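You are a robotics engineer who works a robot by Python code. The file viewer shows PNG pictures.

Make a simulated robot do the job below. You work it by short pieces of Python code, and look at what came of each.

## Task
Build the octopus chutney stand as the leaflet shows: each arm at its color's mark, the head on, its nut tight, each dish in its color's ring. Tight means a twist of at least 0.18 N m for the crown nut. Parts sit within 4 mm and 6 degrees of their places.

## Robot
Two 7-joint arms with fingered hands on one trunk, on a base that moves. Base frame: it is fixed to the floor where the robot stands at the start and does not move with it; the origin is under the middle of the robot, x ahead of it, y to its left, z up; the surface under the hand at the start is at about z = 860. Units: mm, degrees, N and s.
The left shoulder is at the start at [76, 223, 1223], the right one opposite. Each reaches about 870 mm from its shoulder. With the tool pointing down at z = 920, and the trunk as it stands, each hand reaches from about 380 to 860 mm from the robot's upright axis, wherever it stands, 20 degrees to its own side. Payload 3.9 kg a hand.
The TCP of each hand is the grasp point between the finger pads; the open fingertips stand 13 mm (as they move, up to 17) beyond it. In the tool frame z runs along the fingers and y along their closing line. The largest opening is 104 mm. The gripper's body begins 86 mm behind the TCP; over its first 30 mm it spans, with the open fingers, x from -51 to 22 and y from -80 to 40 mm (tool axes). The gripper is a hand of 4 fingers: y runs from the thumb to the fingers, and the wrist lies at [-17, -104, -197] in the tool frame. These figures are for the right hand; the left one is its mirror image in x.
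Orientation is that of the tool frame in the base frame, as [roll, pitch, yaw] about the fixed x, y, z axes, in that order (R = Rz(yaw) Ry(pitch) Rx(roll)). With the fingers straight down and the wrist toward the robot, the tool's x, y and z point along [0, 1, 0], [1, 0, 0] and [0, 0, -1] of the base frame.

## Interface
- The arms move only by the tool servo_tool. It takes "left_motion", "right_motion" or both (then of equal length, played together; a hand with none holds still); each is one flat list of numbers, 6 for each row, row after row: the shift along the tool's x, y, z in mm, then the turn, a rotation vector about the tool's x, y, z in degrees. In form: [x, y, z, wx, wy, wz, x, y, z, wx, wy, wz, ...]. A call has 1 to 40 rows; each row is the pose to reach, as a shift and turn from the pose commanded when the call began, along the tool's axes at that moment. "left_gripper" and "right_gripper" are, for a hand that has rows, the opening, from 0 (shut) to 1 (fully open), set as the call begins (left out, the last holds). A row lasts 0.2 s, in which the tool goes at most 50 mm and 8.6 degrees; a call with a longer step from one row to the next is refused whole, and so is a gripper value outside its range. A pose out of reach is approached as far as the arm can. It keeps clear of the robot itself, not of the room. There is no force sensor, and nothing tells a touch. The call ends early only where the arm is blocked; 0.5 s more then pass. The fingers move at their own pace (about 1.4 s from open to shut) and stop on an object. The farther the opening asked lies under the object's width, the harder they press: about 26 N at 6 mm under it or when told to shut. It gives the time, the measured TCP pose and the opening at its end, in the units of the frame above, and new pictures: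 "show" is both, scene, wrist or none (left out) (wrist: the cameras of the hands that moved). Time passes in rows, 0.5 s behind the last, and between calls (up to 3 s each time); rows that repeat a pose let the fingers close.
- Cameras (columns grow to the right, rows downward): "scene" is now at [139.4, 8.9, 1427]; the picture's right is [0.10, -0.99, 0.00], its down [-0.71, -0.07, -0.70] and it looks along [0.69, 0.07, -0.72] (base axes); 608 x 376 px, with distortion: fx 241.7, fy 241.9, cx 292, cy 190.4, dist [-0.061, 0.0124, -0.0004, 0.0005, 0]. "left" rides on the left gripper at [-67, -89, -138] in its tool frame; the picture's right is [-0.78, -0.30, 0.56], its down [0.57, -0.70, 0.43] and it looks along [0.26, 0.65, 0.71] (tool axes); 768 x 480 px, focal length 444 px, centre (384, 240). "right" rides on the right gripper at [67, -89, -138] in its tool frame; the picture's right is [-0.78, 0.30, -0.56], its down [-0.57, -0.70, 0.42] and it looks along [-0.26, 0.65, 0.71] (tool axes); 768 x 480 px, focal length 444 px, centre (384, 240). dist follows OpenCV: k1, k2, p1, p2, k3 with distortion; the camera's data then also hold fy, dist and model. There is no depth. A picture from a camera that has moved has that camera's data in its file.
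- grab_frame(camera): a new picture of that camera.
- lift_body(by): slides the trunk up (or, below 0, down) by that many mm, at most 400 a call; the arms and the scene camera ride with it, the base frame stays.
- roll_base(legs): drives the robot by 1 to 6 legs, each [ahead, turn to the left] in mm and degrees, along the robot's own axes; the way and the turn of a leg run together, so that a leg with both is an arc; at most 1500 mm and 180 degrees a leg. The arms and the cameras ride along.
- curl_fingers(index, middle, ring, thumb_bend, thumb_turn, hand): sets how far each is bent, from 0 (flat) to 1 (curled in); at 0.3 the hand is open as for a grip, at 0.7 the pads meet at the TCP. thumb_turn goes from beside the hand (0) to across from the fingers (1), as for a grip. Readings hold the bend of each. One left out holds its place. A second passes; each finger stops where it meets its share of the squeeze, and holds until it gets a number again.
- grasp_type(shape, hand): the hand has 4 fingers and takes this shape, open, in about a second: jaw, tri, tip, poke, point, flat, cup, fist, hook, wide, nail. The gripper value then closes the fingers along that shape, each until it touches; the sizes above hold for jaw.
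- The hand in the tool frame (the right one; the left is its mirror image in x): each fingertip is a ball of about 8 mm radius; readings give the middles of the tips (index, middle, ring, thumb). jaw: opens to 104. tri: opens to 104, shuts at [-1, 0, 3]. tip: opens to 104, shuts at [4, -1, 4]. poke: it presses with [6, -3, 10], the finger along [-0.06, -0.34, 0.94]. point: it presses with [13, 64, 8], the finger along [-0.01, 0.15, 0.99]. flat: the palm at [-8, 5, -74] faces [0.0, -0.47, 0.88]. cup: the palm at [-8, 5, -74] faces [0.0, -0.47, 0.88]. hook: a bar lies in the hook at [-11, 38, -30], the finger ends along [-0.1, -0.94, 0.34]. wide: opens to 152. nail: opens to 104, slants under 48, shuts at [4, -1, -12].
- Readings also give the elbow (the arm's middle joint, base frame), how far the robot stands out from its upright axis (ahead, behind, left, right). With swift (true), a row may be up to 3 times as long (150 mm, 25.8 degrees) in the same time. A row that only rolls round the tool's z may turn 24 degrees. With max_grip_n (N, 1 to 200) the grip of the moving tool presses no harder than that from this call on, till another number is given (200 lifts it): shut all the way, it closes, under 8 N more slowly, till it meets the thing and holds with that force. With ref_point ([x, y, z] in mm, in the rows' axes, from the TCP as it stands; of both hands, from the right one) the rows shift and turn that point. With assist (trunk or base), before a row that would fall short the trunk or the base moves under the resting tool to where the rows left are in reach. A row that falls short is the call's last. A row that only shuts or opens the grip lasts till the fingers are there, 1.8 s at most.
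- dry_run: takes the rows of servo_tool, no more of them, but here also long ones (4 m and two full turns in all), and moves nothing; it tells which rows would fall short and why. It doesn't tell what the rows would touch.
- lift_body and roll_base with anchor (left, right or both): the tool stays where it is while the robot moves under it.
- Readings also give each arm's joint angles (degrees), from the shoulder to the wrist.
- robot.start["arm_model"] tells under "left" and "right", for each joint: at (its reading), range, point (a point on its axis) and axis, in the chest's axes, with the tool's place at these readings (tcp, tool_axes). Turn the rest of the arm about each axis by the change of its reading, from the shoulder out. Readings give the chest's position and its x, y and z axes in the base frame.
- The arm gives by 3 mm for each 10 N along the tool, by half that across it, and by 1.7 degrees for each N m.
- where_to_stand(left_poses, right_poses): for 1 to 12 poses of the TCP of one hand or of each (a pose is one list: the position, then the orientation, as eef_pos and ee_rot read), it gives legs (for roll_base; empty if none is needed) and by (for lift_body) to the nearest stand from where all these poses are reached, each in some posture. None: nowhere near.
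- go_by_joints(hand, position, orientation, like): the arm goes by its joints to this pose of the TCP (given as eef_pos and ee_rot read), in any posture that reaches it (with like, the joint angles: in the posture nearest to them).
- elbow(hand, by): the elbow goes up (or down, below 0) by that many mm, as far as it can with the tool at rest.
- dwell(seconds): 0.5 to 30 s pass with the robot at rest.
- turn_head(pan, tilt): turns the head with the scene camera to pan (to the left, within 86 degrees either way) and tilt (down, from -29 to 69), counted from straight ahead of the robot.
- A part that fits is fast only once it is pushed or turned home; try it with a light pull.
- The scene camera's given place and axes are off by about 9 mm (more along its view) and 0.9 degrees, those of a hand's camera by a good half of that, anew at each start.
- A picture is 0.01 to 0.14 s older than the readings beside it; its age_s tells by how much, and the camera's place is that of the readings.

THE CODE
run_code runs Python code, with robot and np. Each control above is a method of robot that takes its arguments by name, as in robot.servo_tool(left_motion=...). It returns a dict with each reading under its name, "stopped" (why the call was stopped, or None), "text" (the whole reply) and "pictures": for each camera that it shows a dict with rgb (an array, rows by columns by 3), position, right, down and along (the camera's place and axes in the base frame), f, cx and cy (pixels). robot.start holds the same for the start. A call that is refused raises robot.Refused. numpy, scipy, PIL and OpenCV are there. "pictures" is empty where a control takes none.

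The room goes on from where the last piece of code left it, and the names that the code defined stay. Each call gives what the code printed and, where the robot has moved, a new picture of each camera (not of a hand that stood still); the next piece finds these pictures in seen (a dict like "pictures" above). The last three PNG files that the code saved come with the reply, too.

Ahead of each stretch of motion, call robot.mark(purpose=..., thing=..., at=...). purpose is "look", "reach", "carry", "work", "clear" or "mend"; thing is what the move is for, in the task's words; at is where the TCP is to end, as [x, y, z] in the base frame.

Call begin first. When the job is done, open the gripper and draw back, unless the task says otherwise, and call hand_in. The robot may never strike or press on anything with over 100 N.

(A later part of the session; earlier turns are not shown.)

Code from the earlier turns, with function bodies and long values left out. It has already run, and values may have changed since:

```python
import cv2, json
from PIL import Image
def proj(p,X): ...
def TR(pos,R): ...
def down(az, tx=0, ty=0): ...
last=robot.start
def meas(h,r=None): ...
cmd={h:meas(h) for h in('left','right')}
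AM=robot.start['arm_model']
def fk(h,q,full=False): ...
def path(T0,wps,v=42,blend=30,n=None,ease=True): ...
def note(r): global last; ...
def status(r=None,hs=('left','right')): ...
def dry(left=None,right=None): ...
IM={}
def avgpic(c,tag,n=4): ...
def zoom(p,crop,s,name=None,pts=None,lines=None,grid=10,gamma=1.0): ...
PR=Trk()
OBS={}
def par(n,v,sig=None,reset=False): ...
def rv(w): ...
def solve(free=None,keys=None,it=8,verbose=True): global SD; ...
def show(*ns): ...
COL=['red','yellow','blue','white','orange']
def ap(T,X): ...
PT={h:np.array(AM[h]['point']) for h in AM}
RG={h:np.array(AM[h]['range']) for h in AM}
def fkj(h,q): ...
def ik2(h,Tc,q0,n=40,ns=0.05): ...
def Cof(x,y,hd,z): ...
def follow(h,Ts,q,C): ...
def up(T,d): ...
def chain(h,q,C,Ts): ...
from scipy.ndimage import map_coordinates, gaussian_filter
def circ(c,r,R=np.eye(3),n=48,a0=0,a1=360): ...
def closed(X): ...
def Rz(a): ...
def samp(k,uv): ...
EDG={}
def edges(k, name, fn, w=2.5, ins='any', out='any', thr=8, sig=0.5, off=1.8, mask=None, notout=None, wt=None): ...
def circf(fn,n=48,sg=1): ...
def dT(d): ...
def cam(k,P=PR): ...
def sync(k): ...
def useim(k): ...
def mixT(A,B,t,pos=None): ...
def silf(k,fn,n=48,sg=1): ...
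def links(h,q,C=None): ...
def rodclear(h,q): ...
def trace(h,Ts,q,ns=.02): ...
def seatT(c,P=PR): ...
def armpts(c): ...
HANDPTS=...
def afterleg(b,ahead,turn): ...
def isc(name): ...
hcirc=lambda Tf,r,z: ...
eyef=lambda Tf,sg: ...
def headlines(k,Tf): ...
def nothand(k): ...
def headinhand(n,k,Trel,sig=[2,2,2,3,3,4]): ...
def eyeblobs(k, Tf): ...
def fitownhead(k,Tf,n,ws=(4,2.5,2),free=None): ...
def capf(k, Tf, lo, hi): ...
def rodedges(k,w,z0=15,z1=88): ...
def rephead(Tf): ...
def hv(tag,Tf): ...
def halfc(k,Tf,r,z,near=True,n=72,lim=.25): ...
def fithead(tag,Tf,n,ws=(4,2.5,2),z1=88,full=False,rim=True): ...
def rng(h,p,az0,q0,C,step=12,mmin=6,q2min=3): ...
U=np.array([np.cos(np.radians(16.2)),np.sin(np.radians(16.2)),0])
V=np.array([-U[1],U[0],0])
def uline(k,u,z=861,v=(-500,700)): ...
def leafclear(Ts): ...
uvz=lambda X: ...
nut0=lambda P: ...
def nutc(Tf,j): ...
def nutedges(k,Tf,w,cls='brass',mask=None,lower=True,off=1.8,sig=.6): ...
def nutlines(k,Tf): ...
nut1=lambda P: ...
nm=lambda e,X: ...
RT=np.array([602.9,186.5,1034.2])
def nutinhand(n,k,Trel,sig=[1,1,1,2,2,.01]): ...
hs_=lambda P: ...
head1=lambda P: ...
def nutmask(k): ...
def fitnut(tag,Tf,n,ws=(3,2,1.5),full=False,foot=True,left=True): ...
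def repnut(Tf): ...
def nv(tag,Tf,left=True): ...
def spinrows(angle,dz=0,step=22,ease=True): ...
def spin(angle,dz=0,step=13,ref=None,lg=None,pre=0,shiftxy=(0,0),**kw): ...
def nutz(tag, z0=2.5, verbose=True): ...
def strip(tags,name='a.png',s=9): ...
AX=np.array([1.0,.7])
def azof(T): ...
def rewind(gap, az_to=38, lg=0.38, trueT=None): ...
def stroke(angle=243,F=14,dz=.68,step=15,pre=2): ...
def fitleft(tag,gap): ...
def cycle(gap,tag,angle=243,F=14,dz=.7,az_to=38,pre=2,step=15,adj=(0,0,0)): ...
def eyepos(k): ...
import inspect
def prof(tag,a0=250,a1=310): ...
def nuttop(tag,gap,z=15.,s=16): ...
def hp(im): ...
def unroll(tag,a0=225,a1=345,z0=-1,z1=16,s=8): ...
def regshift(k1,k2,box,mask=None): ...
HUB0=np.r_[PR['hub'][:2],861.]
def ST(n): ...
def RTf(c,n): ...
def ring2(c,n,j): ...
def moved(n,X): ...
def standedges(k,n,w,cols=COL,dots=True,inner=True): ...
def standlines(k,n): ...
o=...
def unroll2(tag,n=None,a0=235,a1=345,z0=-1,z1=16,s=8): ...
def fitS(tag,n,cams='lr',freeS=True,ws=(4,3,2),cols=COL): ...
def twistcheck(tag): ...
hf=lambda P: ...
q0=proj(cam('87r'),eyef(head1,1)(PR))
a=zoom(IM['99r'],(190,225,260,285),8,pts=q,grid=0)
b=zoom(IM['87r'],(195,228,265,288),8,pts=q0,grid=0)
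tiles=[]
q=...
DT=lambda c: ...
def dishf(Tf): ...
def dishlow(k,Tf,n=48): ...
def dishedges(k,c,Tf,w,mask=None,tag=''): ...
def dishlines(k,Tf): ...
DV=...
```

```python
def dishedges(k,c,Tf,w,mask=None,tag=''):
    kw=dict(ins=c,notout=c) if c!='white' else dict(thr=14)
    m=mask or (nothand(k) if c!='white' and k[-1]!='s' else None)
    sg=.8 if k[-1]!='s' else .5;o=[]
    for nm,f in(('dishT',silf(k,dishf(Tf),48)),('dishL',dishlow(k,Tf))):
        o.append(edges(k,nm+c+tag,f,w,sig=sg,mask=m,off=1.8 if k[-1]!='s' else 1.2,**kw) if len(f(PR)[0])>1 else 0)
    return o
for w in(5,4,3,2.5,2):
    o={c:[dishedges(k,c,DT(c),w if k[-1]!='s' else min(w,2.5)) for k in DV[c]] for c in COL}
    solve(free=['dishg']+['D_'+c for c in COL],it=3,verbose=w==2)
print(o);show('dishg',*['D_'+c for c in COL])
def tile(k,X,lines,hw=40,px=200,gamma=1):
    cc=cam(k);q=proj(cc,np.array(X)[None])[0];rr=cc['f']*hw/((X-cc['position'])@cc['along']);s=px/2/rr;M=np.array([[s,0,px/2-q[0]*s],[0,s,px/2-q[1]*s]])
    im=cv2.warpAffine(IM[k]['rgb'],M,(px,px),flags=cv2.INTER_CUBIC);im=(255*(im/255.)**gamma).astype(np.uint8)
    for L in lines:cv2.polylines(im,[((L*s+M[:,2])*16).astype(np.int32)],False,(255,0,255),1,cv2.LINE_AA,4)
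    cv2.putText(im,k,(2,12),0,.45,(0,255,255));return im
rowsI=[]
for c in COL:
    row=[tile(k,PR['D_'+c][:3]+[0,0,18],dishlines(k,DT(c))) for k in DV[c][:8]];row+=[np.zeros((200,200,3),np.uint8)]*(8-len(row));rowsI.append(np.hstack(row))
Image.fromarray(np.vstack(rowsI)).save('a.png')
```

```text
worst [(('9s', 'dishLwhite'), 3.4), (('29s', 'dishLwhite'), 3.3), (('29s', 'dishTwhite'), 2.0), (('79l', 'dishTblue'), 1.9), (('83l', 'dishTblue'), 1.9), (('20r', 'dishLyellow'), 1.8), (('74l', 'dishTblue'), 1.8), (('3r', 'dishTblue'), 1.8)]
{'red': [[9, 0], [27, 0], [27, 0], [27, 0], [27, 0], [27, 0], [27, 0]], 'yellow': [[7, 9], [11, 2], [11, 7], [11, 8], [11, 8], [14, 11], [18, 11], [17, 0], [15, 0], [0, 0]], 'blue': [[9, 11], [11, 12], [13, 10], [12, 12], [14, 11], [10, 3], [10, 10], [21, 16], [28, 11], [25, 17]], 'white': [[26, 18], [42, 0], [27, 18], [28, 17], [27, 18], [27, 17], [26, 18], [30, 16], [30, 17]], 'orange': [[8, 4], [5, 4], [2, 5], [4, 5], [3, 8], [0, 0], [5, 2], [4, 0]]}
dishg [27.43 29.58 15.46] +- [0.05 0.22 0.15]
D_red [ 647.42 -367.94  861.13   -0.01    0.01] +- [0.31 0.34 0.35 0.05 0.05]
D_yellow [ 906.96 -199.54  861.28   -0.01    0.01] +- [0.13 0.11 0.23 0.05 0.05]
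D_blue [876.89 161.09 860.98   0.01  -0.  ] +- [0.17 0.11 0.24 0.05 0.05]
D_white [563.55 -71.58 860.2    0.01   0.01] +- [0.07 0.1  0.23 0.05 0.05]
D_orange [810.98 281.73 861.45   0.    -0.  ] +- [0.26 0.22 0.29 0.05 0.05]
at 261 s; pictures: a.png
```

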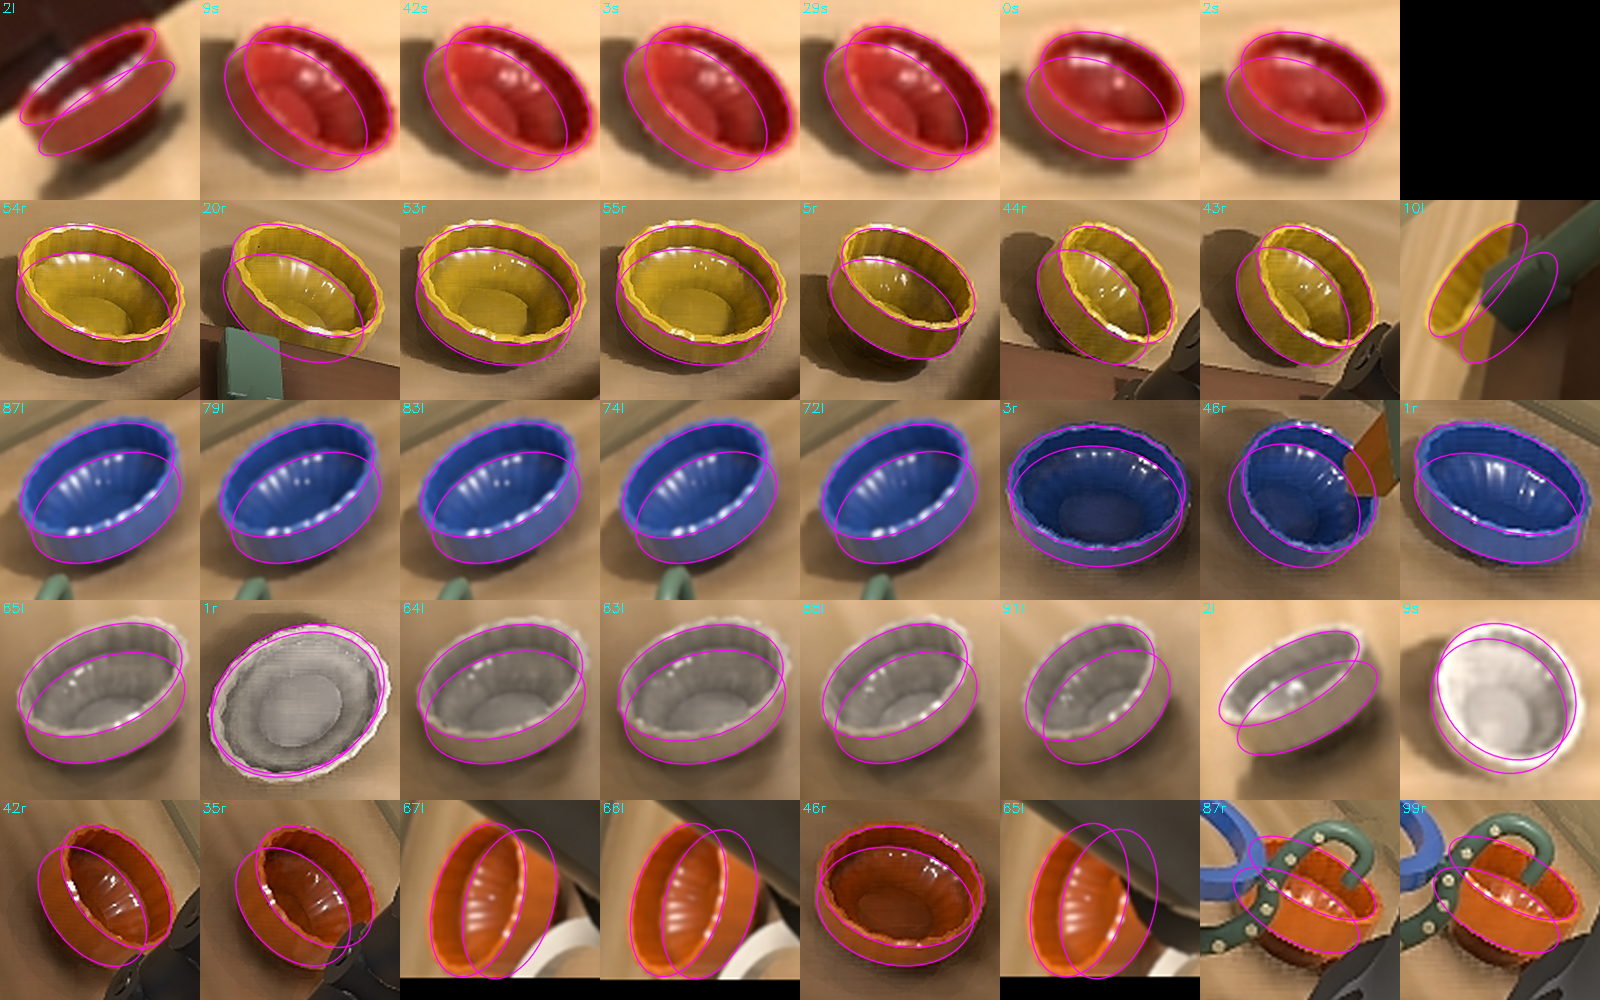

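```python
par('dishg',[29,30,15,27.5],[3,3,3,3],reset=True)
def dishlow(k,Tf,n=48):
    cp=cam(k)['position'];c,r,R,th=dishf(Tf)(PR);a=np.radians(np.arange(n)*360/n);u=np.stack([np.cos(a),np.sin(a),0*a],1)
    d=cp-(c+r*u@R.T);d/=np.linalg.norm(d,axis=1)[:,None];keep=(d*(u@R.T)).sum(1)>0.25
    def f2(P):
        c,r,R,th=dishf(Tf)(P);return c-th*R[:,2],P['dishg'][3],R
    g=circf(f2,n);return lambda P:tuple(x[keep] for x in g(P))
def dishlines(k,Tf):
    c,r,R,th=dishf(Tf)(PR);cc=cam(k);return [proj(cc,closed(circ(c,r,R))),proj(cc,closed(circ(c-th*R[:,2],PR['dishg'][3],R)))]
def satedges(k,name,fn,w,sig=.8,mask=None,inner=None):
    # edge in a colour-ratio image (grey dish against wood)
    useim(k);c=cam(k);X,Xt,Xo=fn(PR);q=proj(c,X);t=proj(c,Xt)-q;o=proj(c,Xo)-q
    n=np.stack([t[:,1],-t[:,0]],1);n/=np.linalg.norm(n,axis=1)[:,None]+1e-12;n*=np.sign((n*o).sum(1))[:,None]
    ds=np.arange(-w-1,w+1.01,.1);C=samp(k,q[:,None]+ds[None,:,None]*n[:,None]);S=(C[...,0]-C[...,2])/(C[...,0]+C[...,2]+10)
    g=gaussian_filter(S[:,10:]-S[:,:-10],(0,3));d2=ds[5:-5];j=g.argmax(1);gm=g.max(1);e=q+d2[j][:,None]*n;H,W=IM[k]['rgb'].shape[:2]
    ok=(j>2)&(j<g.shape[1]-3)&(gm>.025)&(e[:,0]>2)&(e[:,0]<W-3)&(e[:,1]>2)&(e[:,1]<H-3)
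    if mask is not None:ok&=mask(e,X)
    OBS.pop((k,name),None);EDG.pop((k,name),None)
    if ok.sum()<2:return 0
    e,n=e[ok],n[ok];EDG[(k,name)]=e
    OBS[(k,name)]=lambda P:((proj(cam(k,P),fn(P)[0][ok])-e)*n).sum(1)/sig
    return int(ok.sum())
def dishedges(k,c,Tf,w,mask=None,tag=''):
    m=mask or (nothand(k) if c!='white' and k[-1]!='s' else None)
    sg=.8 if k[-1]!='s' else .6;o=[]
    for nm,f in(('dishT',silf(k,dishf(Tf),48)),('dishL',dishlow(k,Tf))):
        if len(f(PR)[0])<2:OBS.pop((k,nm+c+tag),None);o.append(0);continue
        if c=='white':o.append(satedges(k,nm+c+tag,f,w,sig=sg*1.3,mask=m))
        else:o.append(edges(k,nm+c+tag,f,w,sig=sg,mask=m,off=1.8 if k[-1]!='s' else 1.2,ins=c,notout=c))
    return o
for w in(4,3,2.5,2):
    o={c:[dishedges(k,c,DT(c),w if k[-1]!='s' else min(w,2.)) for k in DV[c]] for c in COL}
    solve(free=['dishg']+['D_'+c for c in COL],it=3,verbose=w==2)
print(o);show('dishg',*['D_'+c for c in COL])
rowsI=[]
for c in COL:
    row=[tile(k,PR['D_'+c][:3]+[0,0,18],dishlines(k,DT(c))) for k in DV[c][:8]];row+=[np.zeros((200,200,3),np.uint8)]*(8-len(row));rowsI.append(np.hstack(row))
Image.fromarray(np.vstack(rowsI)).save('a.png')
def prof_lines(k,c):
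    return dishlines(k,DT(c))+[proj(cam(k),closed(circ(PR['D_'+c][:3],15)))]+[proj(cam(k),closed(circ(PR['D_'+c][:3]+[0,0,z],24.3))) for z in(12,)]
Image.fromarray(np.hstack([tile(k,PR['D_'+c][:3]+[0,0,15],prof_lines(k,c),px=450,gamma=.7) for k,c in(('99r','orange'),('2l','white'),('5r','yellow'),('9r','blue'))])).save('b.png')
```

```text
worst [(('54r', 'dishLyellow'), 2.2), (('2l', 'dishTred'), 2.0), (('9s', 'dishLwhite'), 2.0), (('29s', 'dishLwhite'), 1.9), (('64l', 'dishLwhite'), 1.7), (('63l', 'dishLwhite'), 1.7), (('87r', 'dishTorange'), 1.6), (('5r', 'dishTyellow'), 1.5)]
{'red': [[6, 0], [27, 0], [27, 0], [27, 0], [27, 0], [27, 0], [27, 0]], 'yellow': [[17, 7], [13, 0], [14, 6], [14, 5], [16, 7], [17, 12], [18, 10], [14, 0], [19, 0], [0, 0]], 'blue': [[15, 10], [12, 11], [16, 10], [17, 11], [19, 11], [16, 3], [15, 10], [21, 16], [27, 11], [25, 17]], 'white': [[28, 0], [48, 0], [28, 9], [28, 8], [28, 11], [27, 9], [27, 12], [30, 12], [30, 13]], 'orange': [[10, 2], [6, 2], [5, 3], [5, 5], [9, 6], [2, 0], [3, 2], [2, 0]]}
dishg [28.63 29.14 15.54 27.76] +- [0.04 0.23 0.29 0.21]
D_red [ 646.78 -367.22  861.02   -0.01    0.01] +- [0.35 0.38 0.37 0.05 0.05]
D_yellow [ 907.85 -200.89  860.48   -0.      0.02] +- [0.14 0.1  0.23 0.05 0.05]
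D_blue [877.53 161.06 860.8   -0.     0.03] +- [0.16 0.09 0.24 0.05 0.05]
D_white [562.73 -73.05 861.5   -0.04  -0.02] +- [0.08 0.12 0.24 0.05 0.05]
D_orange [811.59 281.59 861.18  -0.    -0.  ] +- [0.28 0.2  0.29 0.05 0.05]
at 261 s; pictures: a.png, b.png
```

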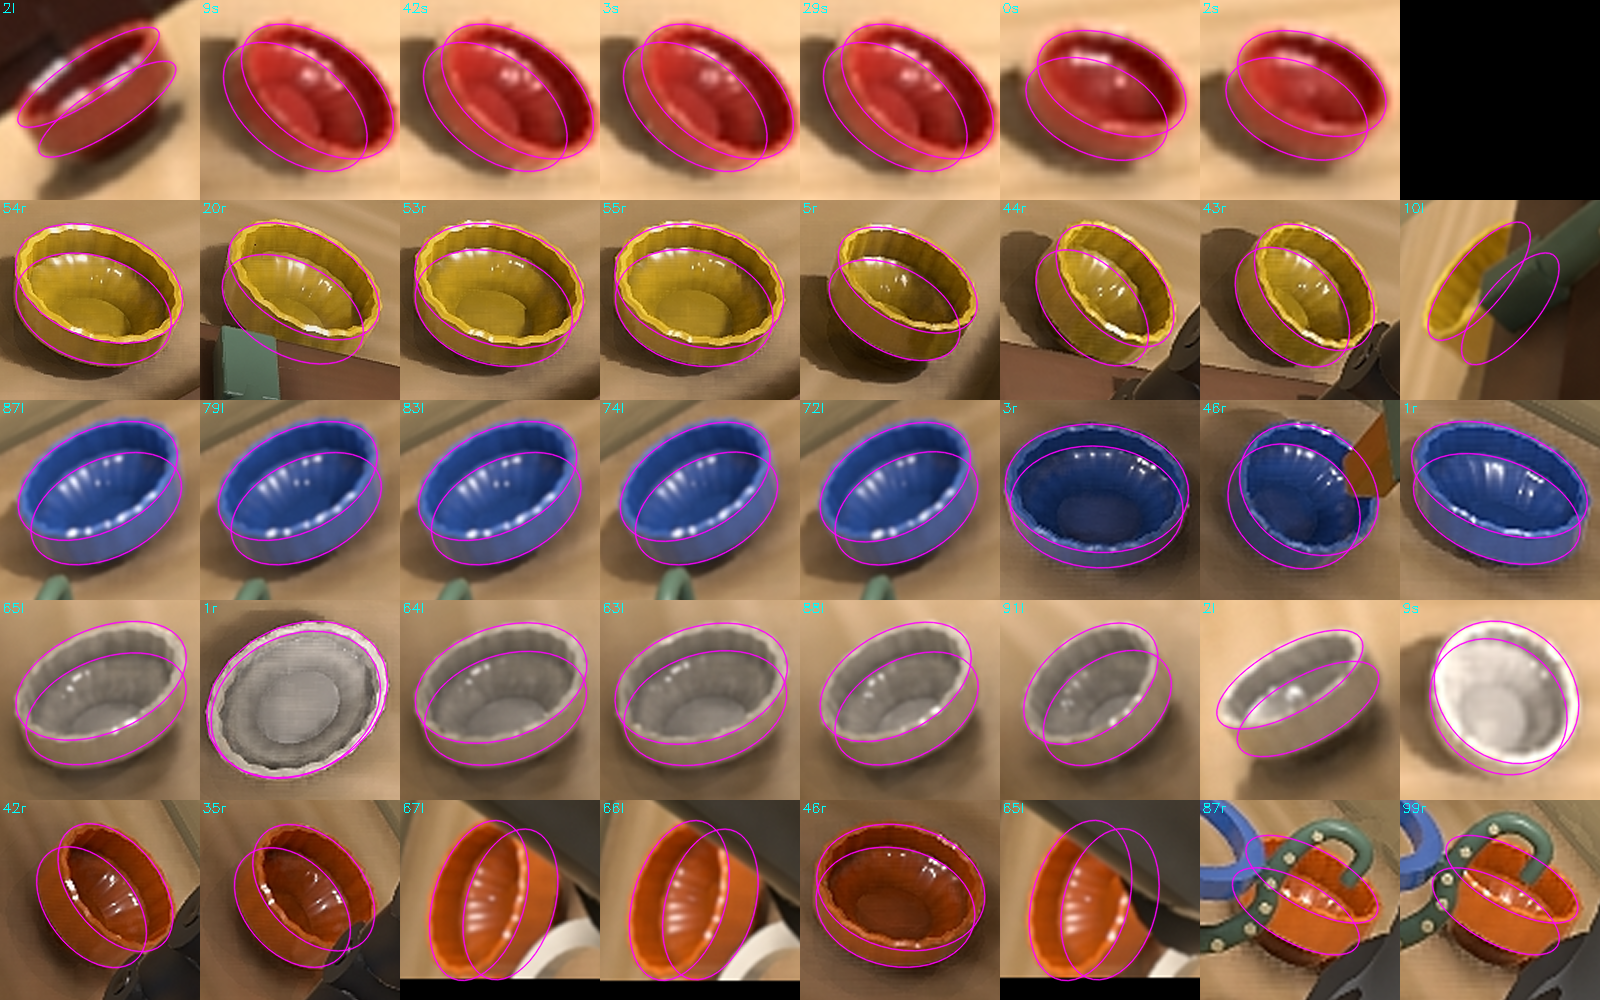

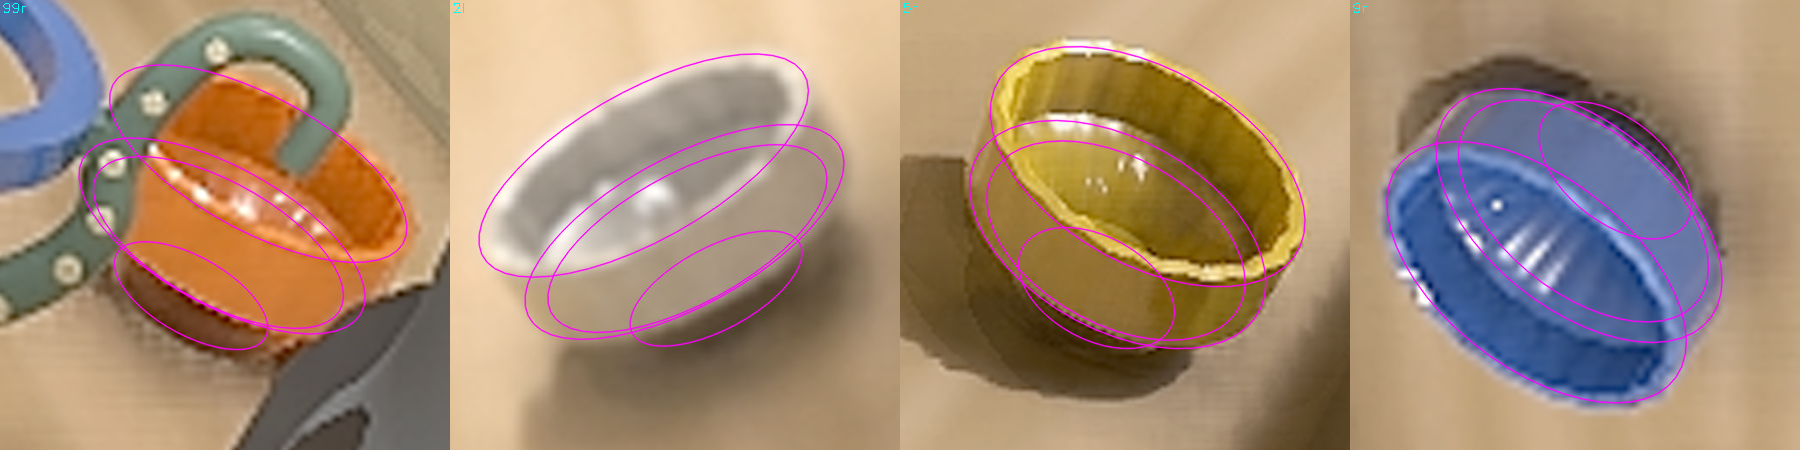

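```python
print(np.array(HANDPTS).shape if not isinstance(HANDPTS,dict) else HANDPTS.keys());print(HANDPTS)
for c in COL:print(c,RTf(c,'S99')(PR)[:3,3])
```

```text
(14, 3)
[[  10.   33.    4.]
 [ -11.   33.    4.]
 [   0.  -37.    4.]
 [  10.   45.  -30.]
 [ -11.   45.  -30.]
 [   0.  -45.  -45.]
 [ -30.   15.  -30.]
 [  10.   40.  -70.]
 [ -40.   30.  -70.]
 [   0.  -55.  -90.]
 [ -40.  -40. -100.]
 [  67.  -89. -138.]
 [   0.  -80. -140.]
 [ -17. -104. -197.]]
red [496.05 160.98 935.77]
yellow [594.83  84.46 947.16]
blue [697.95 154.78 958.02]
white [662.41 275.53 968.76]
orange [537.79 278.59 979.7 ]
at 261 s; pictures: none, as the robot has not moved
```

```python
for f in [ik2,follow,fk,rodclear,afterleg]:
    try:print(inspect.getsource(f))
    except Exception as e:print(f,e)
for h in('left','right'):print(h,[j['range'] for j in robot.start['arm_model'][h]['joints']] if 'joints' in robot.start['arm_model'][h] else robot.start['arm_model'][h])
print(links('left',last['left_joint angles']).round());print(links('right',last['right_joint angles']).round());print(last['text'])
```

```text
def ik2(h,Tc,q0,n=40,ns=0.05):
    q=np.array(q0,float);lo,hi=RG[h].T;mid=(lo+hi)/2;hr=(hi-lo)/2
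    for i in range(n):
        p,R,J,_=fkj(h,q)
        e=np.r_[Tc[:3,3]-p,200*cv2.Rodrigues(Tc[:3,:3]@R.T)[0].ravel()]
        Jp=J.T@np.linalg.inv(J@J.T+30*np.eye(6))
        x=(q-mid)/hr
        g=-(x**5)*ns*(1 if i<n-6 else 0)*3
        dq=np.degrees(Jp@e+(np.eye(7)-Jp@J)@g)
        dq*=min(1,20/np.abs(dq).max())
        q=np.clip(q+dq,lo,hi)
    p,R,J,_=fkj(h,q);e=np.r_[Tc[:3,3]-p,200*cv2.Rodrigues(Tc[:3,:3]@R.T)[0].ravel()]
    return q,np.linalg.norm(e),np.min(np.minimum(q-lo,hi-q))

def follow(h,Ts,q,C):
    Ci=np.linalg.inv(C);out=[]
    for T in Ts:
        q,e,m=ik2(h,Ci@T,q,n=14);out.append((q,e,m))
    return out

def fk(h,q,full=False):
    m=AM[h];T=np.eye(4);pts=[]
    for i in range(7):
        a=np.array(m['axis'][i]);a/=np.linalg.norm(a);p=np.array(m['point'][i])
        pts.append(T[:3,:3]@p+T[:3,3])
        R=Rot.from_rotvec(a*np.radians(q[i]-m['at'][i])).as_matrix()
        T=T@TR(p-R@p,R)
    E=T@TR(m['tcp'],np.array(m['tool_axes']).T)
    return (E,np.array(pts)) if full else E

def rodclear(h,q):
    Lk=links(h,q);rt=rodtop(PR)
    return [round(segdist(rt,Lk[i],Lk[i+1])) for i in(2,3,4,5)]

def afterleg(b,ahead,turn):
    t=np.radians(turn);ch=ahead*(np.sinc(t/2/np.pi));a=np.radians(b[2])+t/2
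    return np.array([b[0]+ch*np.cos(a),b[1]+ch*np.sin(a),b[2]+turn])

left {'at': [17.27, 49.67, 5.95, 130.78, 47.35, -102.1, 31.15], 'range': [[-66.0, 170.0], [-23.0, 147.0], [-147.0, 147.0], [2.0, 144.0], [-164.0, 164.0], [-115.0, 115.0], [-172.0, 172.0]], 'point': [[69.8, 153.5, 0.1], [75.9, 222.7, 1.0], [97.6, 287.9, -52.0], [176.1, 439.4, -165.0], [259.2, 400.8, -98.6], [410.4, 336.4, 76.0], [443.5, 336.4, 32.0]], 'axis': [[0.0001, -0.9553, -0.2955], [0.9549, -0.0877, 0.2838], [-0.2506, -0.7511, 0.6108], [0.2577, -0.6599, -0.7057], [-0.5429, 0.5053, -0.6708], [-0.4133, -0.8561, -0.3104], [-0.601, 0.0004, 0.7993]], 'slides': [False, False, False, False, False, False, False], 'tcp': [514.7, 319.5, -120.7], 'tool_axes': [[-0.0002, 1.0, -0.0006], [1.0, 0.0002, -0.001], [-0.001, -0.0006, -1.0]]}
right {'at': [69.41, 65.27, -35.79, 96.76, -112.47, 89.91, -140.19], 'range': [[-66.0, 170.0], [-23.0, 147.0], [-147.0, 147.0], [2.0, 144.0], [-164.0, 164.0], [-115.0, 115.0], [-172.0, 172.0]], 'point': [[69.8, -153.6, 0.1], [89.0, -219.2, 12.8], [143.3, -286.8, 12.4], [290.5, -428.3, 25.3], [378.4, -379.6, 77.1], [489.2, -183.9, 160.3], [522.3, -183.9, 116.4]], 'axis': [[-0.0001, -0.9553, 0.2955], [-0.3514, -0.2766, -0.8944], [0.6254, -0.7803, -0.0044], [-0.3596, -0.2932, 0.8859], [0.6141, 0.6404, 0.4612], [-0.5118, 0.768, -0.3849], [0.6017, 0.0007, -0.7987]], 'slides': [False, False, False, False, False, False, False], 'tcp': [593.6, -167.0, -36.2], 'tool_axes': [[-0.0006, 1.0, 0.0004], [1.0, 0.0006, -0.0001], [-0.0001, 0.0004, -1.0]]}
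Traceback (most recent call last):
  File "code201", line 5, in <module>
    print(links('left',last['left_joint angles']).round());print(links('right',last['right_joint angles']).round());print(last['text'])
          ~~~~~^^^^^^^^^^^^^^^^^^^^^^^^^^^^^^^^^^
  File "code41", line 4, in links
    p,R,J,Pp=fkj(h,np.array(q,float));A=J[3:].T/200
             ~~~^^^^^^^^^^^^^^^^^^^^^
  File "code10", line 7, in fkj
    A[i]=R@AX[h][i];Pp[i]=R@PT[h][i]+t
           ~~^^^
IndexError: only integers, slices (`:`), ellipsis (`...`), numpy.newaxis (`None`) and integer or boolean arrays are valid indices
at 261 s; pictures: none, as the robot has not moved
```

```python
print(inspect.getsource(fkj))
AXN=AX
AX={h:np.array(AM[h]['axis'],float)/np.linalg.norm(AM[h]['axis'],axis=1)[:,None] for h in('left','right')}
print(type(PT),type(RG),type(RT))
print(links('left',last['left_joint angles']).round());print(links('right',last['right_joint angles']).round());print(last['text'])
```

```text
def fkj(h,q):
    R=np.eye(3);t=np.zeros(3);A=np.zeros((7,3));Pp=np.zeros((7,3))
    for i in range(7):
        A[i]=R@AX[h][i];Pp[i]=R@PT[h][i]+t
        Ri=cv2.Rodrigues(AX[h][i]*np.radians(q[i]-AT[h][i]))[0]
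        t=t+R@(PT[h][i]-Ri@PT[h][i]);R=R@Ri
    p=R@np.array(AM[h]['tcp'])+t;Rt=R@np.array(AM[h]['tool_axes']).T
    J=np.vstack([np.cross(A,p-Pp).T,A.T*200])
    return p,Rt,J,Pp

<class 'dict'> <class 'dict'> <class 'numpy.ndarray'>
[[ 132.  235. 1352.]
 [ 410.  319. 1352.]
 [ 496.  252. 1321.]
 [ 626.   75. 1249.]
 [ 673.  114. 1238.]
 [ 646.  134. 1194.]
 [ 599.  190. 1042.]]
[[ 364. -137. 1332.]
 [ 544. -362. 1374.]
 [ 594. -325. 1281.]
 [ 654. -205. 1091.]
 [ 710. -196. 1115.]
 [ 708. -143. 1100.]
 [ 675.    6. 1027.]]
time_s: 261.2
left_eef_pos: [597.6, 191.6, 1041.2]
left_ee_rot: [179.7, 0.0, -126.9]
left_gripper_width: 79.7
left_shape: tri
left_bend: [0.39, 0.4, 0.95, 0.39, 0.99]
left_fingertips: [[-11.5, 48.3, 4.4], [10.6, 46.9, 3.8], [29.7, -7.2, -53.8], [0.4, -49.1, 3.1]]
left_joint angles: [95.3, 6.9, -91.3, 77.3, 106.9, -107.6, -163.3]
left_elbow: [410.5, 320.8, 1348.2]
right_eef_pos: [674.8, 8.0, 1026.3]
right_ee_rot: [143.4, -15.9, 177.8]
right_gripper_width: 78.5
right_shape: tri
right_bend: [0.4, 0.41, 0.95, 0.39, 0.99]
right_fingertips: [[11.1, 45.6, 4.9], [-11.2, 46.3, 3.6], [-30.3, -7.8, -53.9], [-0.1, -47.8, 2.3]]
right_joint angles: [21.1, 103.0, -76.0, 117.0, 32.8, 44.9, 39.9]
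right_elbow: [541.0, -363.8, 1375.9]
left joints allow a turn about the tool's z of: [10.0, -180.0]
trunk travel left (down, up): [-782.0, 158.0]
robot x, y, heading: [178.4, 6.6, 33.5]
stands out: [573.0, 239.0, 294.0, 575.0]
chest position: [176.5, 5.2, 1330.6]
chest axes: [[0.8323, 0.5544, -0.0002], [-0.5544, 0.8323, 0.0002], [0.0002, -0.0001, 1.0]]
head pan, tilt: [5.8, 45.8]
at 261 s; pictures: none, as the robot has not moved
```

```python
RING={c:RTf(c,'S99')(PR)[:3,3].copy() for c in COL};HUBN=ST('S99')(PR)[:3,3].copy()
RAZ={c:np.degrees(np.arctan2(*(RING[c]-HUBN)[[1,0]])) for c in COL};print({c:round(RAZ[c],1) for c in COL})
def OFF(h):return TR([.5 if h=='right' else -.5,1.5,0],np.eye(3))
def gripT(h,xy,zrim,az):return TR([xy[0],xy[1],zrim-2.8],down(az))@OFF(h)
def pickT(h,c,az):return gripT(h,PR['D_'+c][:2],861+29.3,az)
def putT(h,c,az):return gripT(h,RING[c][:2],RING[c][2]+15.5,az)
qL=np.array(last['left_joint angles']);qR=np.array(last['right_joint angles'])
def scan(h,Tf,q0,az0,C,azs):
    # sweep the bearing both ways from az0
    out={}
    for sg in(1,-1):
        q=chain(h,q0,C,[Tf(az0)])[1]
        for az in([a for a in azs if a>=az0] if sg>0 else [a for a in azs if a<az0][::-1]):
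            q,e,m=ik2(h,np.linalg.inv(C)@Tf(az),q,n=25,ns=.05);out[az]=(e,m,q.copy())
    return out
azs=list(range(-210,151,30))
print(' '*22,' '.join('%4d'%a for a in azs))
for z in(1330,1230):
    C=Cof(176.5,5.5,33.6,z)
    for h,q0,az0 in(('left',qL,-90),('right',qR,60)):
        for c in COL:
            for nm,f in(('pick',pickT),('put',putT)):
                if h=='left' and nm=='pick' and c in('red','yellow'):continue
                o=scan(h,lambda a:f(h,c,a),q0,az0,C,azs)
                print(z,'%-5s %-6s %-4s'%(h,c,nm),' '.join('%4d'%o[a][1] if o[a][0]<1.5 else '   .' for a in azs))
```

```text
{'red': np.float64(-163.6), 'yellow': np.float64(-91.7), 'blue': np.float64(-19.8), 'white': np.float64(52.7), 'orange': np.float64(124.4)}
                       -210 -180 -150 -120  -90  -60  -30    0   30   60   90  120  150
1330 left  red    put    20   22   29   38   26   17   14   15   22   14    3    .    .
1330 left  yellow put     7   10   20   32   43   37   33   35   18    3    .    .    .
1330 left  blue   pick    .    .    .    .    .    .    .    .    .    .    .    .    .
1330 left  blue   put     .    .    .    .   29   41   44   39   30   15    6    .    .
1330 left  white  pick    .    .    .    7   20   24   21   13    2    .    .    .    .
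1330 left  white  put     .    .    .   20   39   56   44   40   34   15    1    .    .
1330 left  orange pick    .    .    .    .    .    .    .    2    6    .    .    .    .
1330 left  orange put    13   15   19   31   38   25   16   14   17    4    .    .    .
1330 right red    pick    .    .    .    .    .    .    .   19   27   35   39   44   45
1330 right red    put     .    .    .    .    .    .    7   10    .    .    .    4   17
1330 right yellow pick    .    .    .   15   24   40   53   55   58   54   16    .    .
1330 right yellow put     .    .    .    .    .    2   10    .    .    .    .   12   22
1330 right blue   pick    .    .    .    .    .   25   35   55   48   21   32    .    .
1330 right blue   put     .    .    .    .    .    .    0   17   22   21   26   38   37
1330 right white  pick    0    .    .    .    5    7    0    .    .    .    2   12   16
1330 right white  put     .    .    .    .    .    .    .   12   31   33   36   47   38
1330 right orange pick    .    .    .    .    .    .   31   44   58   62   57    .    .
1330 right orange put     .    .    .    .    .    .    .    7   18   22   21   27   39
1230 left  red    put    15   17   25   30   18    7    2    2    5    .    .    .    .
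1230 left  yellow put     6    9   18   34   42   29   23   23   15   10    4    .    .
1230 left  blue   pick    .    .    .    .    .    .    .    .    .    .    .    .    .
1230 left  blue   put     .    .    .   18   36   47   44   41   28   15   11    6    .
1230 left  white  pick    .    .    1   16   26   29   25   17    6    .    .    .    .
1230 left  white  put     .    .    2   16   34   50   36   31   32   16   11    8    .
1230 left  orange pick    .    .    .    .    .    .    .    .    .    .    .    .    .
1230 left  orange put    10   10   14   26   32   19    8    4    5    8   11    .    .
1230 right red    pick    .    .    .    .    .    .    .    8   12   17   21   26   29
1230 right red    put    27   37   37   30   28   19    8    .    .    2    8    3    3
1230 right yellow pick    .    .    .   26    .    .    .    .   44   51   42    .    .
1230 right yellow put     .    .    .    .    .    .    .    .    .    .    .    8    0
1230 right blue   pick    .    .    .    .    .   18   31   49   25   14   42   19    .
1230 right blue   put     .    .    .    .    .    1    5   14   10   12   18   31   31
1230 right white  pick    .    .    .    .    .    .    .    .    .    .    .    .    5
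1230 right white  put     .    .    .    .    .    2    8   10   25   23   28   40   33
1230 right orange pick    .    .    .    .    .   14   21   38   55   55   64   46    .
1230 right orange put     .    .    .    .    .    .    4    5    8   11   12   20   33
at 261 s; pictures: none, as the robot has not moved
```

```python
def wl(k):
    c=cam(k);o=[]
    for u,z in((961,861),):
        X=np.array([np.r_[U[:2]*u+V[:2]*v,z] for v in np.arange(-400,300,10.)]);ok=(X-c['position'])@c['along']>30;o.append(proj(c,X[ok]))
    return o
ims=[zoom(IM[k],(0,0,768,480),1,lines=wl(k),grid=0,gamma=.7) for k in('87l','46r','1r','3r')]
Image.fromarray(np.vstack([np.hstack(ims[:2]),np.hstack(ims[2:])])).save('a.png')
azs=list(range(-30,196,15))
print(' '*22,' '.join('%4d'%a for a in azs))
for z in(1330,1400,1460):
    C=Cof(176.5,5.5,33.6,z)
    for h,q0,az0 in(('right',qR,90),):
        for c in COL:
            for nm,f in(('pick',pickT),('put',putT)):
                o=scan(h,lambda a:f(h,c,a),q0,az0,C,azs)
                print(z,'%-5s %-6s %-4s'%(h,c,nm),' '.join('%4d'%o[a][1] if o[a][0]<1.5 else '   .' for a in azs),o[105][2].round())
```

```text
-30  -15    0   15   30   45   60   75   90  105  120  135  150  165  180  195
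1330 right red    pick    .    .   18   23   27   33   35   37   39   42   44   46   45   43   42   42 [ -5. 105. -78.  82.   8.  57.  16.]
1330 right red    put     8   14   22   20   15   10    7    5    5    6    8   12   17   21   26   30 [ 21.  61. -62. 137.  40. -49.   5.]
1330 right yellow pick   53   52   55   57   59   62   53   39   17    .    .    .    .    .    .    . [  42.   51. -147.    2.   54.   89.   45.]
1330 right yellow put     7    4    9    5    3    2    4    6    7    7   12   17   22   26   29   30 [  70.   88. -109.  136.   66.  -17.   -5.]
1330 right blue   pick   34   43   55   53   33   15   38   48   35    9    .    .    .    .    .    . [  61.   30. -119.   12.    3.   63.   72.]
1330 right blue   put     7   14   23   20   19   20   24   10   29   47   56   58   46   36   28   23 [  68.   72. -100.   94.  -45.   30.  108.]
1330 right white  pick   14   10    9    8    9    9   10   11   11   18   26   32   35   38   39   40 [  38.  101. -107.  126.   -4.   10.   36.]
1330 right white  put     6   11   18   28   32   31   31   33   17   12   21   37   47   38   28   19 [ 100.   47. -135.   96.   18.   13.   75.]
1330 right orange pick   31   37   46   57   46   22   15   33   38   15    .    .    .    .    .    . [ 63.  23. -97.  18. -25.  53.  86.]
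1330 right orange put     3    .    .    8   19   21   19   19   20   22   26   32   39   43   33   26 [ 60.  53. -82. 122.  56. -41.  18.]
1400 right red    pick    .    0   18   35   38   44   49   51   53   55   52   48   45   44   44   45 [ -3.  91. -79.  69.   5.  57.  16.]
1400 right red    put    12   19   27   30   25   22   19   17   16   17   18   21   26   30   35   37 [ 17.  56. -67. 127.  35. -43.   2.]
1400 right yellow pick   62   67   68   70   63   52   38    6    .    .    .    .    .    .    .    . [  48.   55. -147.   22.   66.   85.   33.]
1400 right yellow put    17   19   22   18   15   15   15   17   18   18    2    4   24   41   48   39 [  60.   79. -109.  125.   48.  -11.    7.]
1400 right blue   pick    .    .    1    .    .    .    .    .    .    .    .    .    .    .    .    . [  56.   21. -147.    2.   59.   66.   66.]
1400 right blue   put     8   17   28   31   30   30   32   29   28   37   48   55   50   39   31   25 [  67.   65. -109.   88.  -28.   22.   91.]
1400 right white  pick   26   24   20   19   19   20   21   21   21   23   25   35   46   49   51   46 [  33.   90. -105.  120.   33.    5.   -0.]
1400 right white  put     6   13   21   32   42   41   40   42   29   13   14   30   43   37   23    2 [  91.   41. -133.   92.   40.    9.   51.]
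1400 right orange pick    .   29   39   46   51   30   21   30    .    .    .    .    .    .    .    . [  68.   11. -147.   17.   56.   52.   72.]
1400 right orange put     4    9   13   18   27   31   29   28   29   30   33   39   46   45   36   29 [ 49.  47. -80. 113.  49. -39.  12.]
1460 right red    pick    .    1   19   41   43   46   51   57   58   51   45   42   41   43   45   47 [ -1.  78. -81.  53.   4.  60.  16.]
1460 right red    put    15   22   29   35   36   33   30   28   27   27   28   31   35   40   45   39 [ 15.  50. -69. 116.  33. -37.  -2.]
1460 right yellow pick   41   33    0    .    .    .    .    .    .    .    .    .    .    .    .    . [  40.   44. -147.   10.   67.   82.   37.]
1460 right yellow put    24   30   34   30   28   27   26   27   28   29   11    6   20   37   47   42 [  49.   71. -104.  115.   43.   -9.    7.]
1460 right blue   pick    .   22   35   41   43   41   18    .    .    .    .    .    .    .    .    . [  61.   27. -147.   22.   72.   64.   52.]
1460 right blue   put    18   25   35   42   41   41   42   43   34   35   43   51   50   41   32   26 [  63.   57. -112.   81.  -14.   19.   76.]
1460 right white  pick   28   24   21   20   21   24   29   33   33   36   31   33   42   50   55   50 [ 25.  79. -99. 108.  31.   7.  -0.]
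1460 right white  put    16   22   29   39   49   51   51   51   34   17   17   32   35   15    .    . [  81.   36. -130.   82.   38.   10.   49.]
1460 right orange pick    .    .    .   22   30   33    4    .    .    .    .    .    .    .    .    . [  68.   15. -147.   29.   62.   48.   60.]
1460 right orange put     9   15   22   29   37   42   39   38   38   39   42   48   55   47   38   30 [ 43.  41. -80. 104.  46. -36.   7.]
at 261 s; pictures: a.png
```

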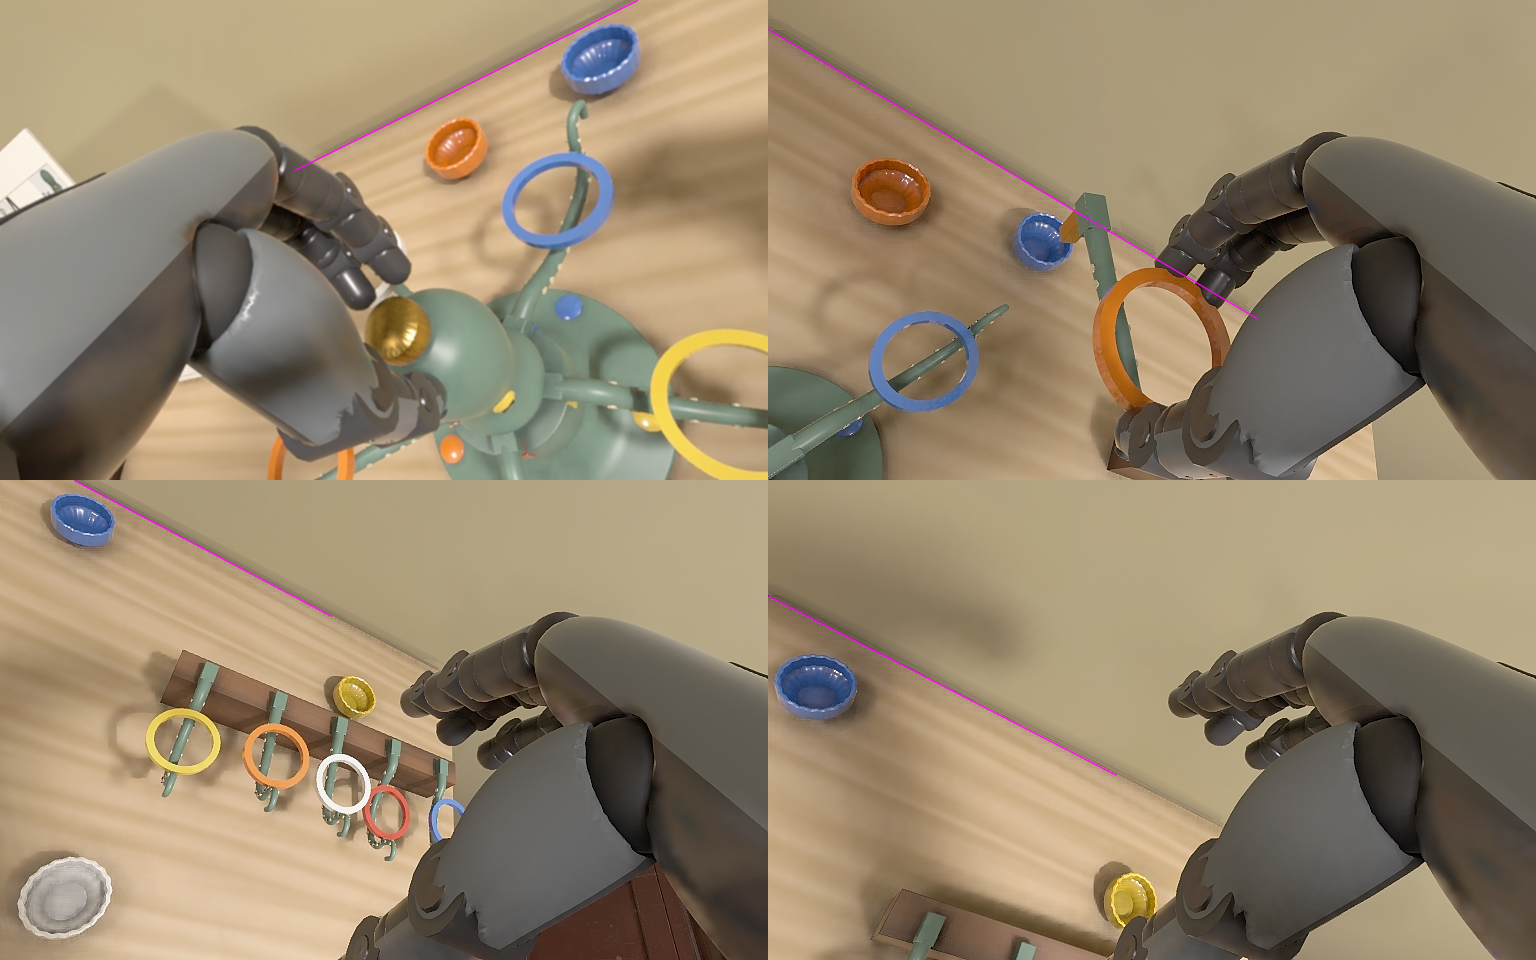

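```python
azs=list(range(-120,31,15))
print(' '*22,' '.join('%4d'%a for a in azs))
for z in(1330,1370,1400):
    C=Cof(176.5,5.5,33.6,z)
    for c,nm,f in(('white','pick',pickT),('white','put',putT)):
        o=scan('left',lambda a:f('left',c,a),qL,-60,C,azs)
        print(z,'%-5s %-6s %-4s'%('left',c,nm),' '.join('%4d'%o[a][1] if o[a][0]<1.5 else '   .' for a in azs),o[-45][2].round())
RK=TR(PR['rack'][:3],Rz(PR['rack'][3]));b=PR['rackb']
def rackbox(x0,x1,y0,y1,z0,z1):
    X=ap(RK,[[x,y,z-PR['rack'][2]] for z in(z0,z1) for x,y in((x0,y0),(x1,y0),(x1,y1),(x0,y1))]);return [X[[0,1,2,3,0]],X[[4,5,6,7,4]]]+[X[[i,i+4]] for i in range(4)]
ims=[zoom(IM[k],cr,2,lines=[proj(cam(k),L) for L in rackbox(b[0],b[1],b[2],b[3],861,b[4])],grid=0,gamma=.7) for k,cr in(('88l',(220,0,520,260)),('1r',(130,150,530,410)))]
Image.fromarray(np.hstack(ims)).save('a.png');print(ap(np.linalg.inv(RK),PR['D_yellow'][:3]))
```

```text
-120 -105  -90  -75  -60  -45  -30  -15    0   15   30
1330 left  white  pick    7   14   20   23   24   24   21   18   13    8    2 [ 46.   1. -92.  91.  24. -51.  33.]
1330 left  white  put    19   28   38   50   56   49   44   41   40   41   35 [ 61.  39. -71.  95.  80. -47. -16.]
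1370 left  white  pick    2   10   16   20   22   21   19   16   12    7    1 [ 39.  -1. -91.  84.  21. -47.  27.]
1370 left  white  put    19   29   39   49   55   53   48   46   45   46   38 [ 57.  35. -72.  90.  78. -45. -19.]
1400 left  white  pick    .    6   13   18   20   19   17   14   10    5    . [ 34.  -3. -90.  77.  19. -44.  23.]
1400 left  white  put     .   29   38   46   52   55   52   50   50   46   41 [ 55.  33. -72.  86.  76. -43. -22.]
[[-74.32 184.84 -72.07]]
at 261 s; pictures: a.png
```

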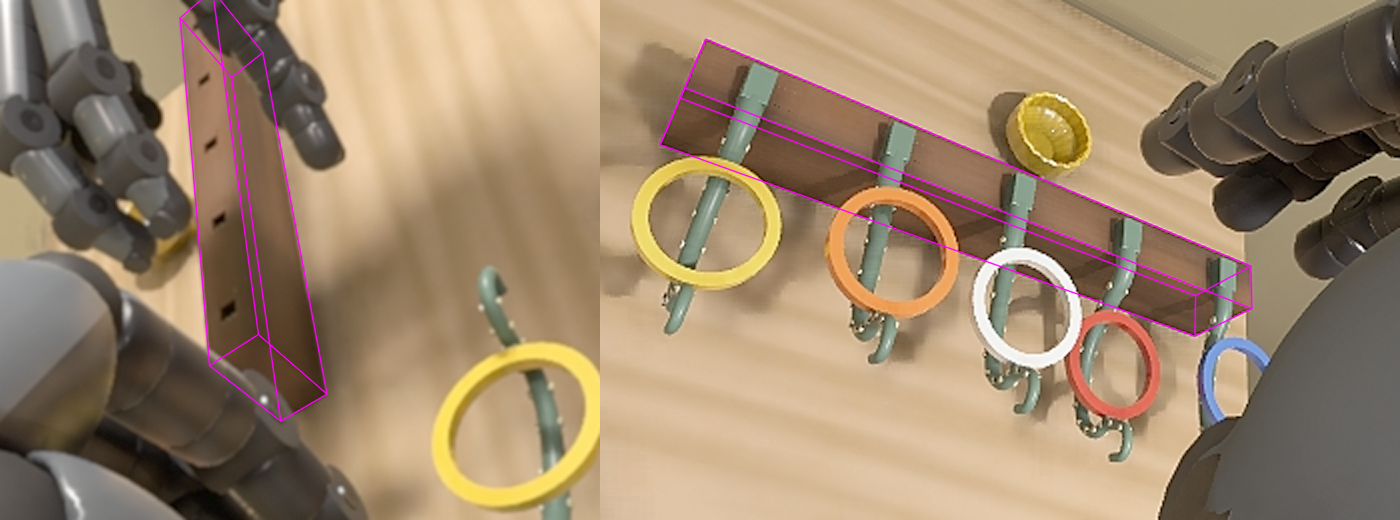

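```python
RACKT=RK
HS=np.array([[11,43,4,8],[-11,43,4,8],[0,-44,3,8],[11,50,-20,10],[-11,50,-20,10],[11,53,-45,12],[-11,53,-45,12],[11,45,-75,13],[-11,45,-75,13],[0,-50,-22,11],[0,-52,-50,14],[0,-45,-80,20],
 [-30,-8,-54,9],[-35,20,-45,11],[-38,35,-70,13],[-12,10,-95,35],[-15,-30,-115,38],[-17,-70,-160,38],[-17,-104,-197,48],[67,-89,-138,25],[50,-100,-165,15]],float)
DS=np.array([[24*np.cos(a)-.5,24*np.sin(a)-1.5,z,5] for a in np.radians(np.arange(0,360,30)) for z in(2,8)]+[[13*np.cos(a)-.5,13*np.sin(a)-1.5,22,5] for a in np.radians(np.arange(0,360,45))])
MOV=ST('S99')(PR)@TR(-HUB0,np.eye(3))
def standobs(placed=(),skip=()):
    O=[[*ap(MOV,[*HUB0[:2],z])[0],r] for z,r in((998,29),(975,25),(950,30),(1035,13),(905,38),(875,38))]
    for c in COL:
        X=ap(MOV@seatT(c),armpts(c))
        if c in skip:X=X[np.abs(np.linalg.norm(X[:,:2]-RING[c][:2],axis=1)-27.4)+np.abs(X[:,2]-RING[c][2]+3)>6]
        O+=[[*x,5] for x in X]
    for c in placed:O+=[[*x,8] for x in circ(RING[c]+[0,0,8],21,n=12)]
    return np.array(O)
PLACED=[]
def clear2(h,Ts,T0=None,held=None,target=None,placed=None,skip=()):
    placed=PLACED if placed is None else placed
    O=standobs(placed,skip);D=[[*x,8] for c in COL if c not in placed and c not in(held,target) for x in circ(PR['D_'+c][:3]+[0,0,22],21,n=12)]
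    if D:O=np.vstack([O,D])
    S=HS.copy()
    if held:S[[0,1,3,4],1]-=9;S[[2,9],1]+=9;S=np.vstack([S,DS])
    if h=='left':S[:,0]*=-1
    prev=cmd[h] if T0 is None else T0;o=[];b=PR['rackb'];Ri=np.linalg.inv(RACKT)
    for T in Ts:
        v=[]
        for t in(.33,.66,1):
            X=ap(mixT(prev,T,t),S[:,:3]);r=S[:,3]
            a=(np.linalg.norm(X[:,None]-O[:,:3],axis=2)-r[:,None]-O[:,3]).min()
            Y=ap(Ri,X);lo=np.array([b[0],b[2],-200]);hi=np.array([b[1],b[3],b[4]-PR['rack'][2]]);rk=(np.linalg.norm(np.maximum(np.maximum(lo-Y,Y-hi),0),axis=1)-r).min()
            v.append([a,rk,(961-X[:,:2]@U[:2]-r).min()])
        o.append(np.min(v,0));prev=T
    return np.array(o).round().astype(int).T
C1=Cof(176.5,5.5,33.6,1400.6);L0=up(cmd['left'],70);R0=up(cmd['right'],70)
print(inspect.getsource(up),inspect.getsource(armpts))
for pos,az in(((420,500,1110),-60),((420,500,1110),-20),((400,470,1130),-90),((400,470,1130),-130),((380,520,1100),0)):
    T=TR(pos,down(az));mid=TR((L0[:3,3]+T[:3,3])/2+[0,0,10],down((az-217)/2))
    res,q=chain('left',qL,C1,[L0,mid,T]);print(pos,az,res,q.round(),links('left',q,C1)[[1,3]].round().tolist())
```

```text
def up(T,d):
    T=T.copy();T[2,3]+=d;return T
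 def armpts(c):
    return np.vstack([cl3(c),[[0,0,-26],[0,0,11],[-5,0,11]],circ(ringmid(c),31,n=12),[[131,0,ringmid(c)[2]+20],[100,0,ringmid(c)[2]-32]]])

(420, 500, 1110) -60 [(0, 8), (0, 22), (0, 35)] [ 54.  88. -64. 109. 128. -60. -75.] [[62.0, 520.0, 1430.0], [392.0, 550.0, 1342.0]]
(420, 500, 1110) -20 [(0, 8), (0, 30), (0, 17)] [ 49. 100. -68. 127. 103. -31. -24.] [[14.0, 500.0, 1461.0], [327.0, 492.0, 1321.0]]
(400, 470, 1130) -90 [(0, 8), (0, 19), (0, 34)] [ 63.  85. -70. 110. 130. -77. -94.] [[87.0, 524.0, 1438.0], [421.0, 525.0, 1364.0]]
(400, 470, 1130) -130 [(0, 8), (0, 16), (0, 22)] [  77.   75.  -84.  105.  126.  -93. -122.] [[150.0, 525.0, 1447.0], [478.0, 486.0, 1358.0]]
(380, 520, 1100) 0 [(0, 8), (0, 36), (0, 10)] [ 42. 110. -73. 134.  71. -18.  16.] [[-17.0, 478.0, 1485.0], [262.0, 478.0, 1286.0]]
at 261 s; pictures: none, as the robot has not moved
```

```python
sync('99l');sync('99r')
robot.mark(purpose='clear',thing='crown nut',at=[float(x) for x in up(cmd['left'],70)[:3,3]])
r=note(robot.lift_body(by=70))
for h in('left','right'):cmd[h]=up(cmd[h],70)
status()
for h in('left','right'):cmd[h]=meas(h,last)
LP=TR((410,490,1120),down(-70));L0=cmd['left'];midL=TR((L0[:3,3]+LP[:3,3])/2+[0,0,5],down((-217-70)/2))
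GY=pickT('right','yellow',-30);HY=up(GY,62)
TL=path(L0,[midL,LP],v=44);TRr=path(cmd['right'],[TR(HY[:3,3]+[-45,30,45],down(-18,-3,2)),HY],n=len(TL),blend=50)
print(len(TL));print(clear2('left',TL));print(clear2('right',TRr+[GY],target='yellow'))
print(trace('left',TL,np.array(last['left_joint angles']))[0].T[:2]);o=trace('right',TRr+[GY],np.array(last['right_joint angles']));print(o[0].T[:2],o[1].round())
print(dry(left=TL,right=TRr)['text'][:600])
```

```text
sync left [-0.4  -0.28  1.47] [-0.02  0.1   0.07]
sync right [-1.02 -1.02 -0.35] [-0.03 -0.08 -0.05]
t 262.6 stopped None chest [176.4, 6.1, 1401.8] base [178.4, 6.6, 33.5]
left [599.5, 191.5, 1109.7] [179.7, 0.0, -126.9] w 79.7 err [ 0.36 -0.3  -1.77] [-0.04 -0.03  0.07] q [95.8, 6.7, -92.1, 77.1, 107.5, -106.9, -163.5]
right [675.6, 5.7, 1095.6] [143.4, -16.0, 177.9] w 78.5 err [ 1.22 -1.38 -0.05] [0.03 0.08 0.15] q [20.3, 102.6, -75.2, 116.7, 32.6, 44.9, 39.9]
21
[[ 61  57  58  62  72  85 102 109 110 112 113 114 116 120 125 131 140 149 161 172 181]
 [285 296 314 332 351 372 392 413 435 450 463 477 488 500 513 526 539 554 569 584 594]
 [200 201 204 210 214 213 213 215 218 223 230 239 249 261 274 289 305 322 340 357 368]]
[[132 135 141 148 154 161 169 177 185 194 200 205 211 218 225 233 242 246 246 250 256 239]
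 [161 155 149 143 137 131 125 119 113 106 100  94  87  82  76  71  66  55  42  35  35  19]
 [244 238 232 226 221 214 206 198 190 182 175 168 159 151 142 134 127 116 104  92  87  87]]
[[ 0  0  0  0  0  0  0  0  0  0  0  0  0  0  0  0  0  0  0  0  0]
 [ 9 10 11 12 14 15 17 19 21 22 24 27 29 31 34 36 36 35 34 34 34]]
[[  0   0   0   0   0   0   0   0   0   0   9  61  95 104 193 218 238 256 279 298 313 297]
 [ 27  25  23  21  19  18  17  17  18  16   0   0   0   0   0   0   0   0   0   0   0   0]] [  76.   65. -130.   78.  164.   39.  -53.]
every row is in reach
left fingertips at the last pose, as now bent (base frame): [[416.0, 443.0, 1116.0], [437.0, 450.0, 1116.0], [436.0, 508.0, 1174.0], [394.0, 537.0, 1117.0]]
right fingertips at the last pose, as now bent (base frame): [[953.0, -213.0, 946.0], [942.0, -232.0, 946.0], [887.0, -222.0, 1004.0], [866.0, -176.0, 947.0]]
at 263 s; pictures: scene, right, left
```

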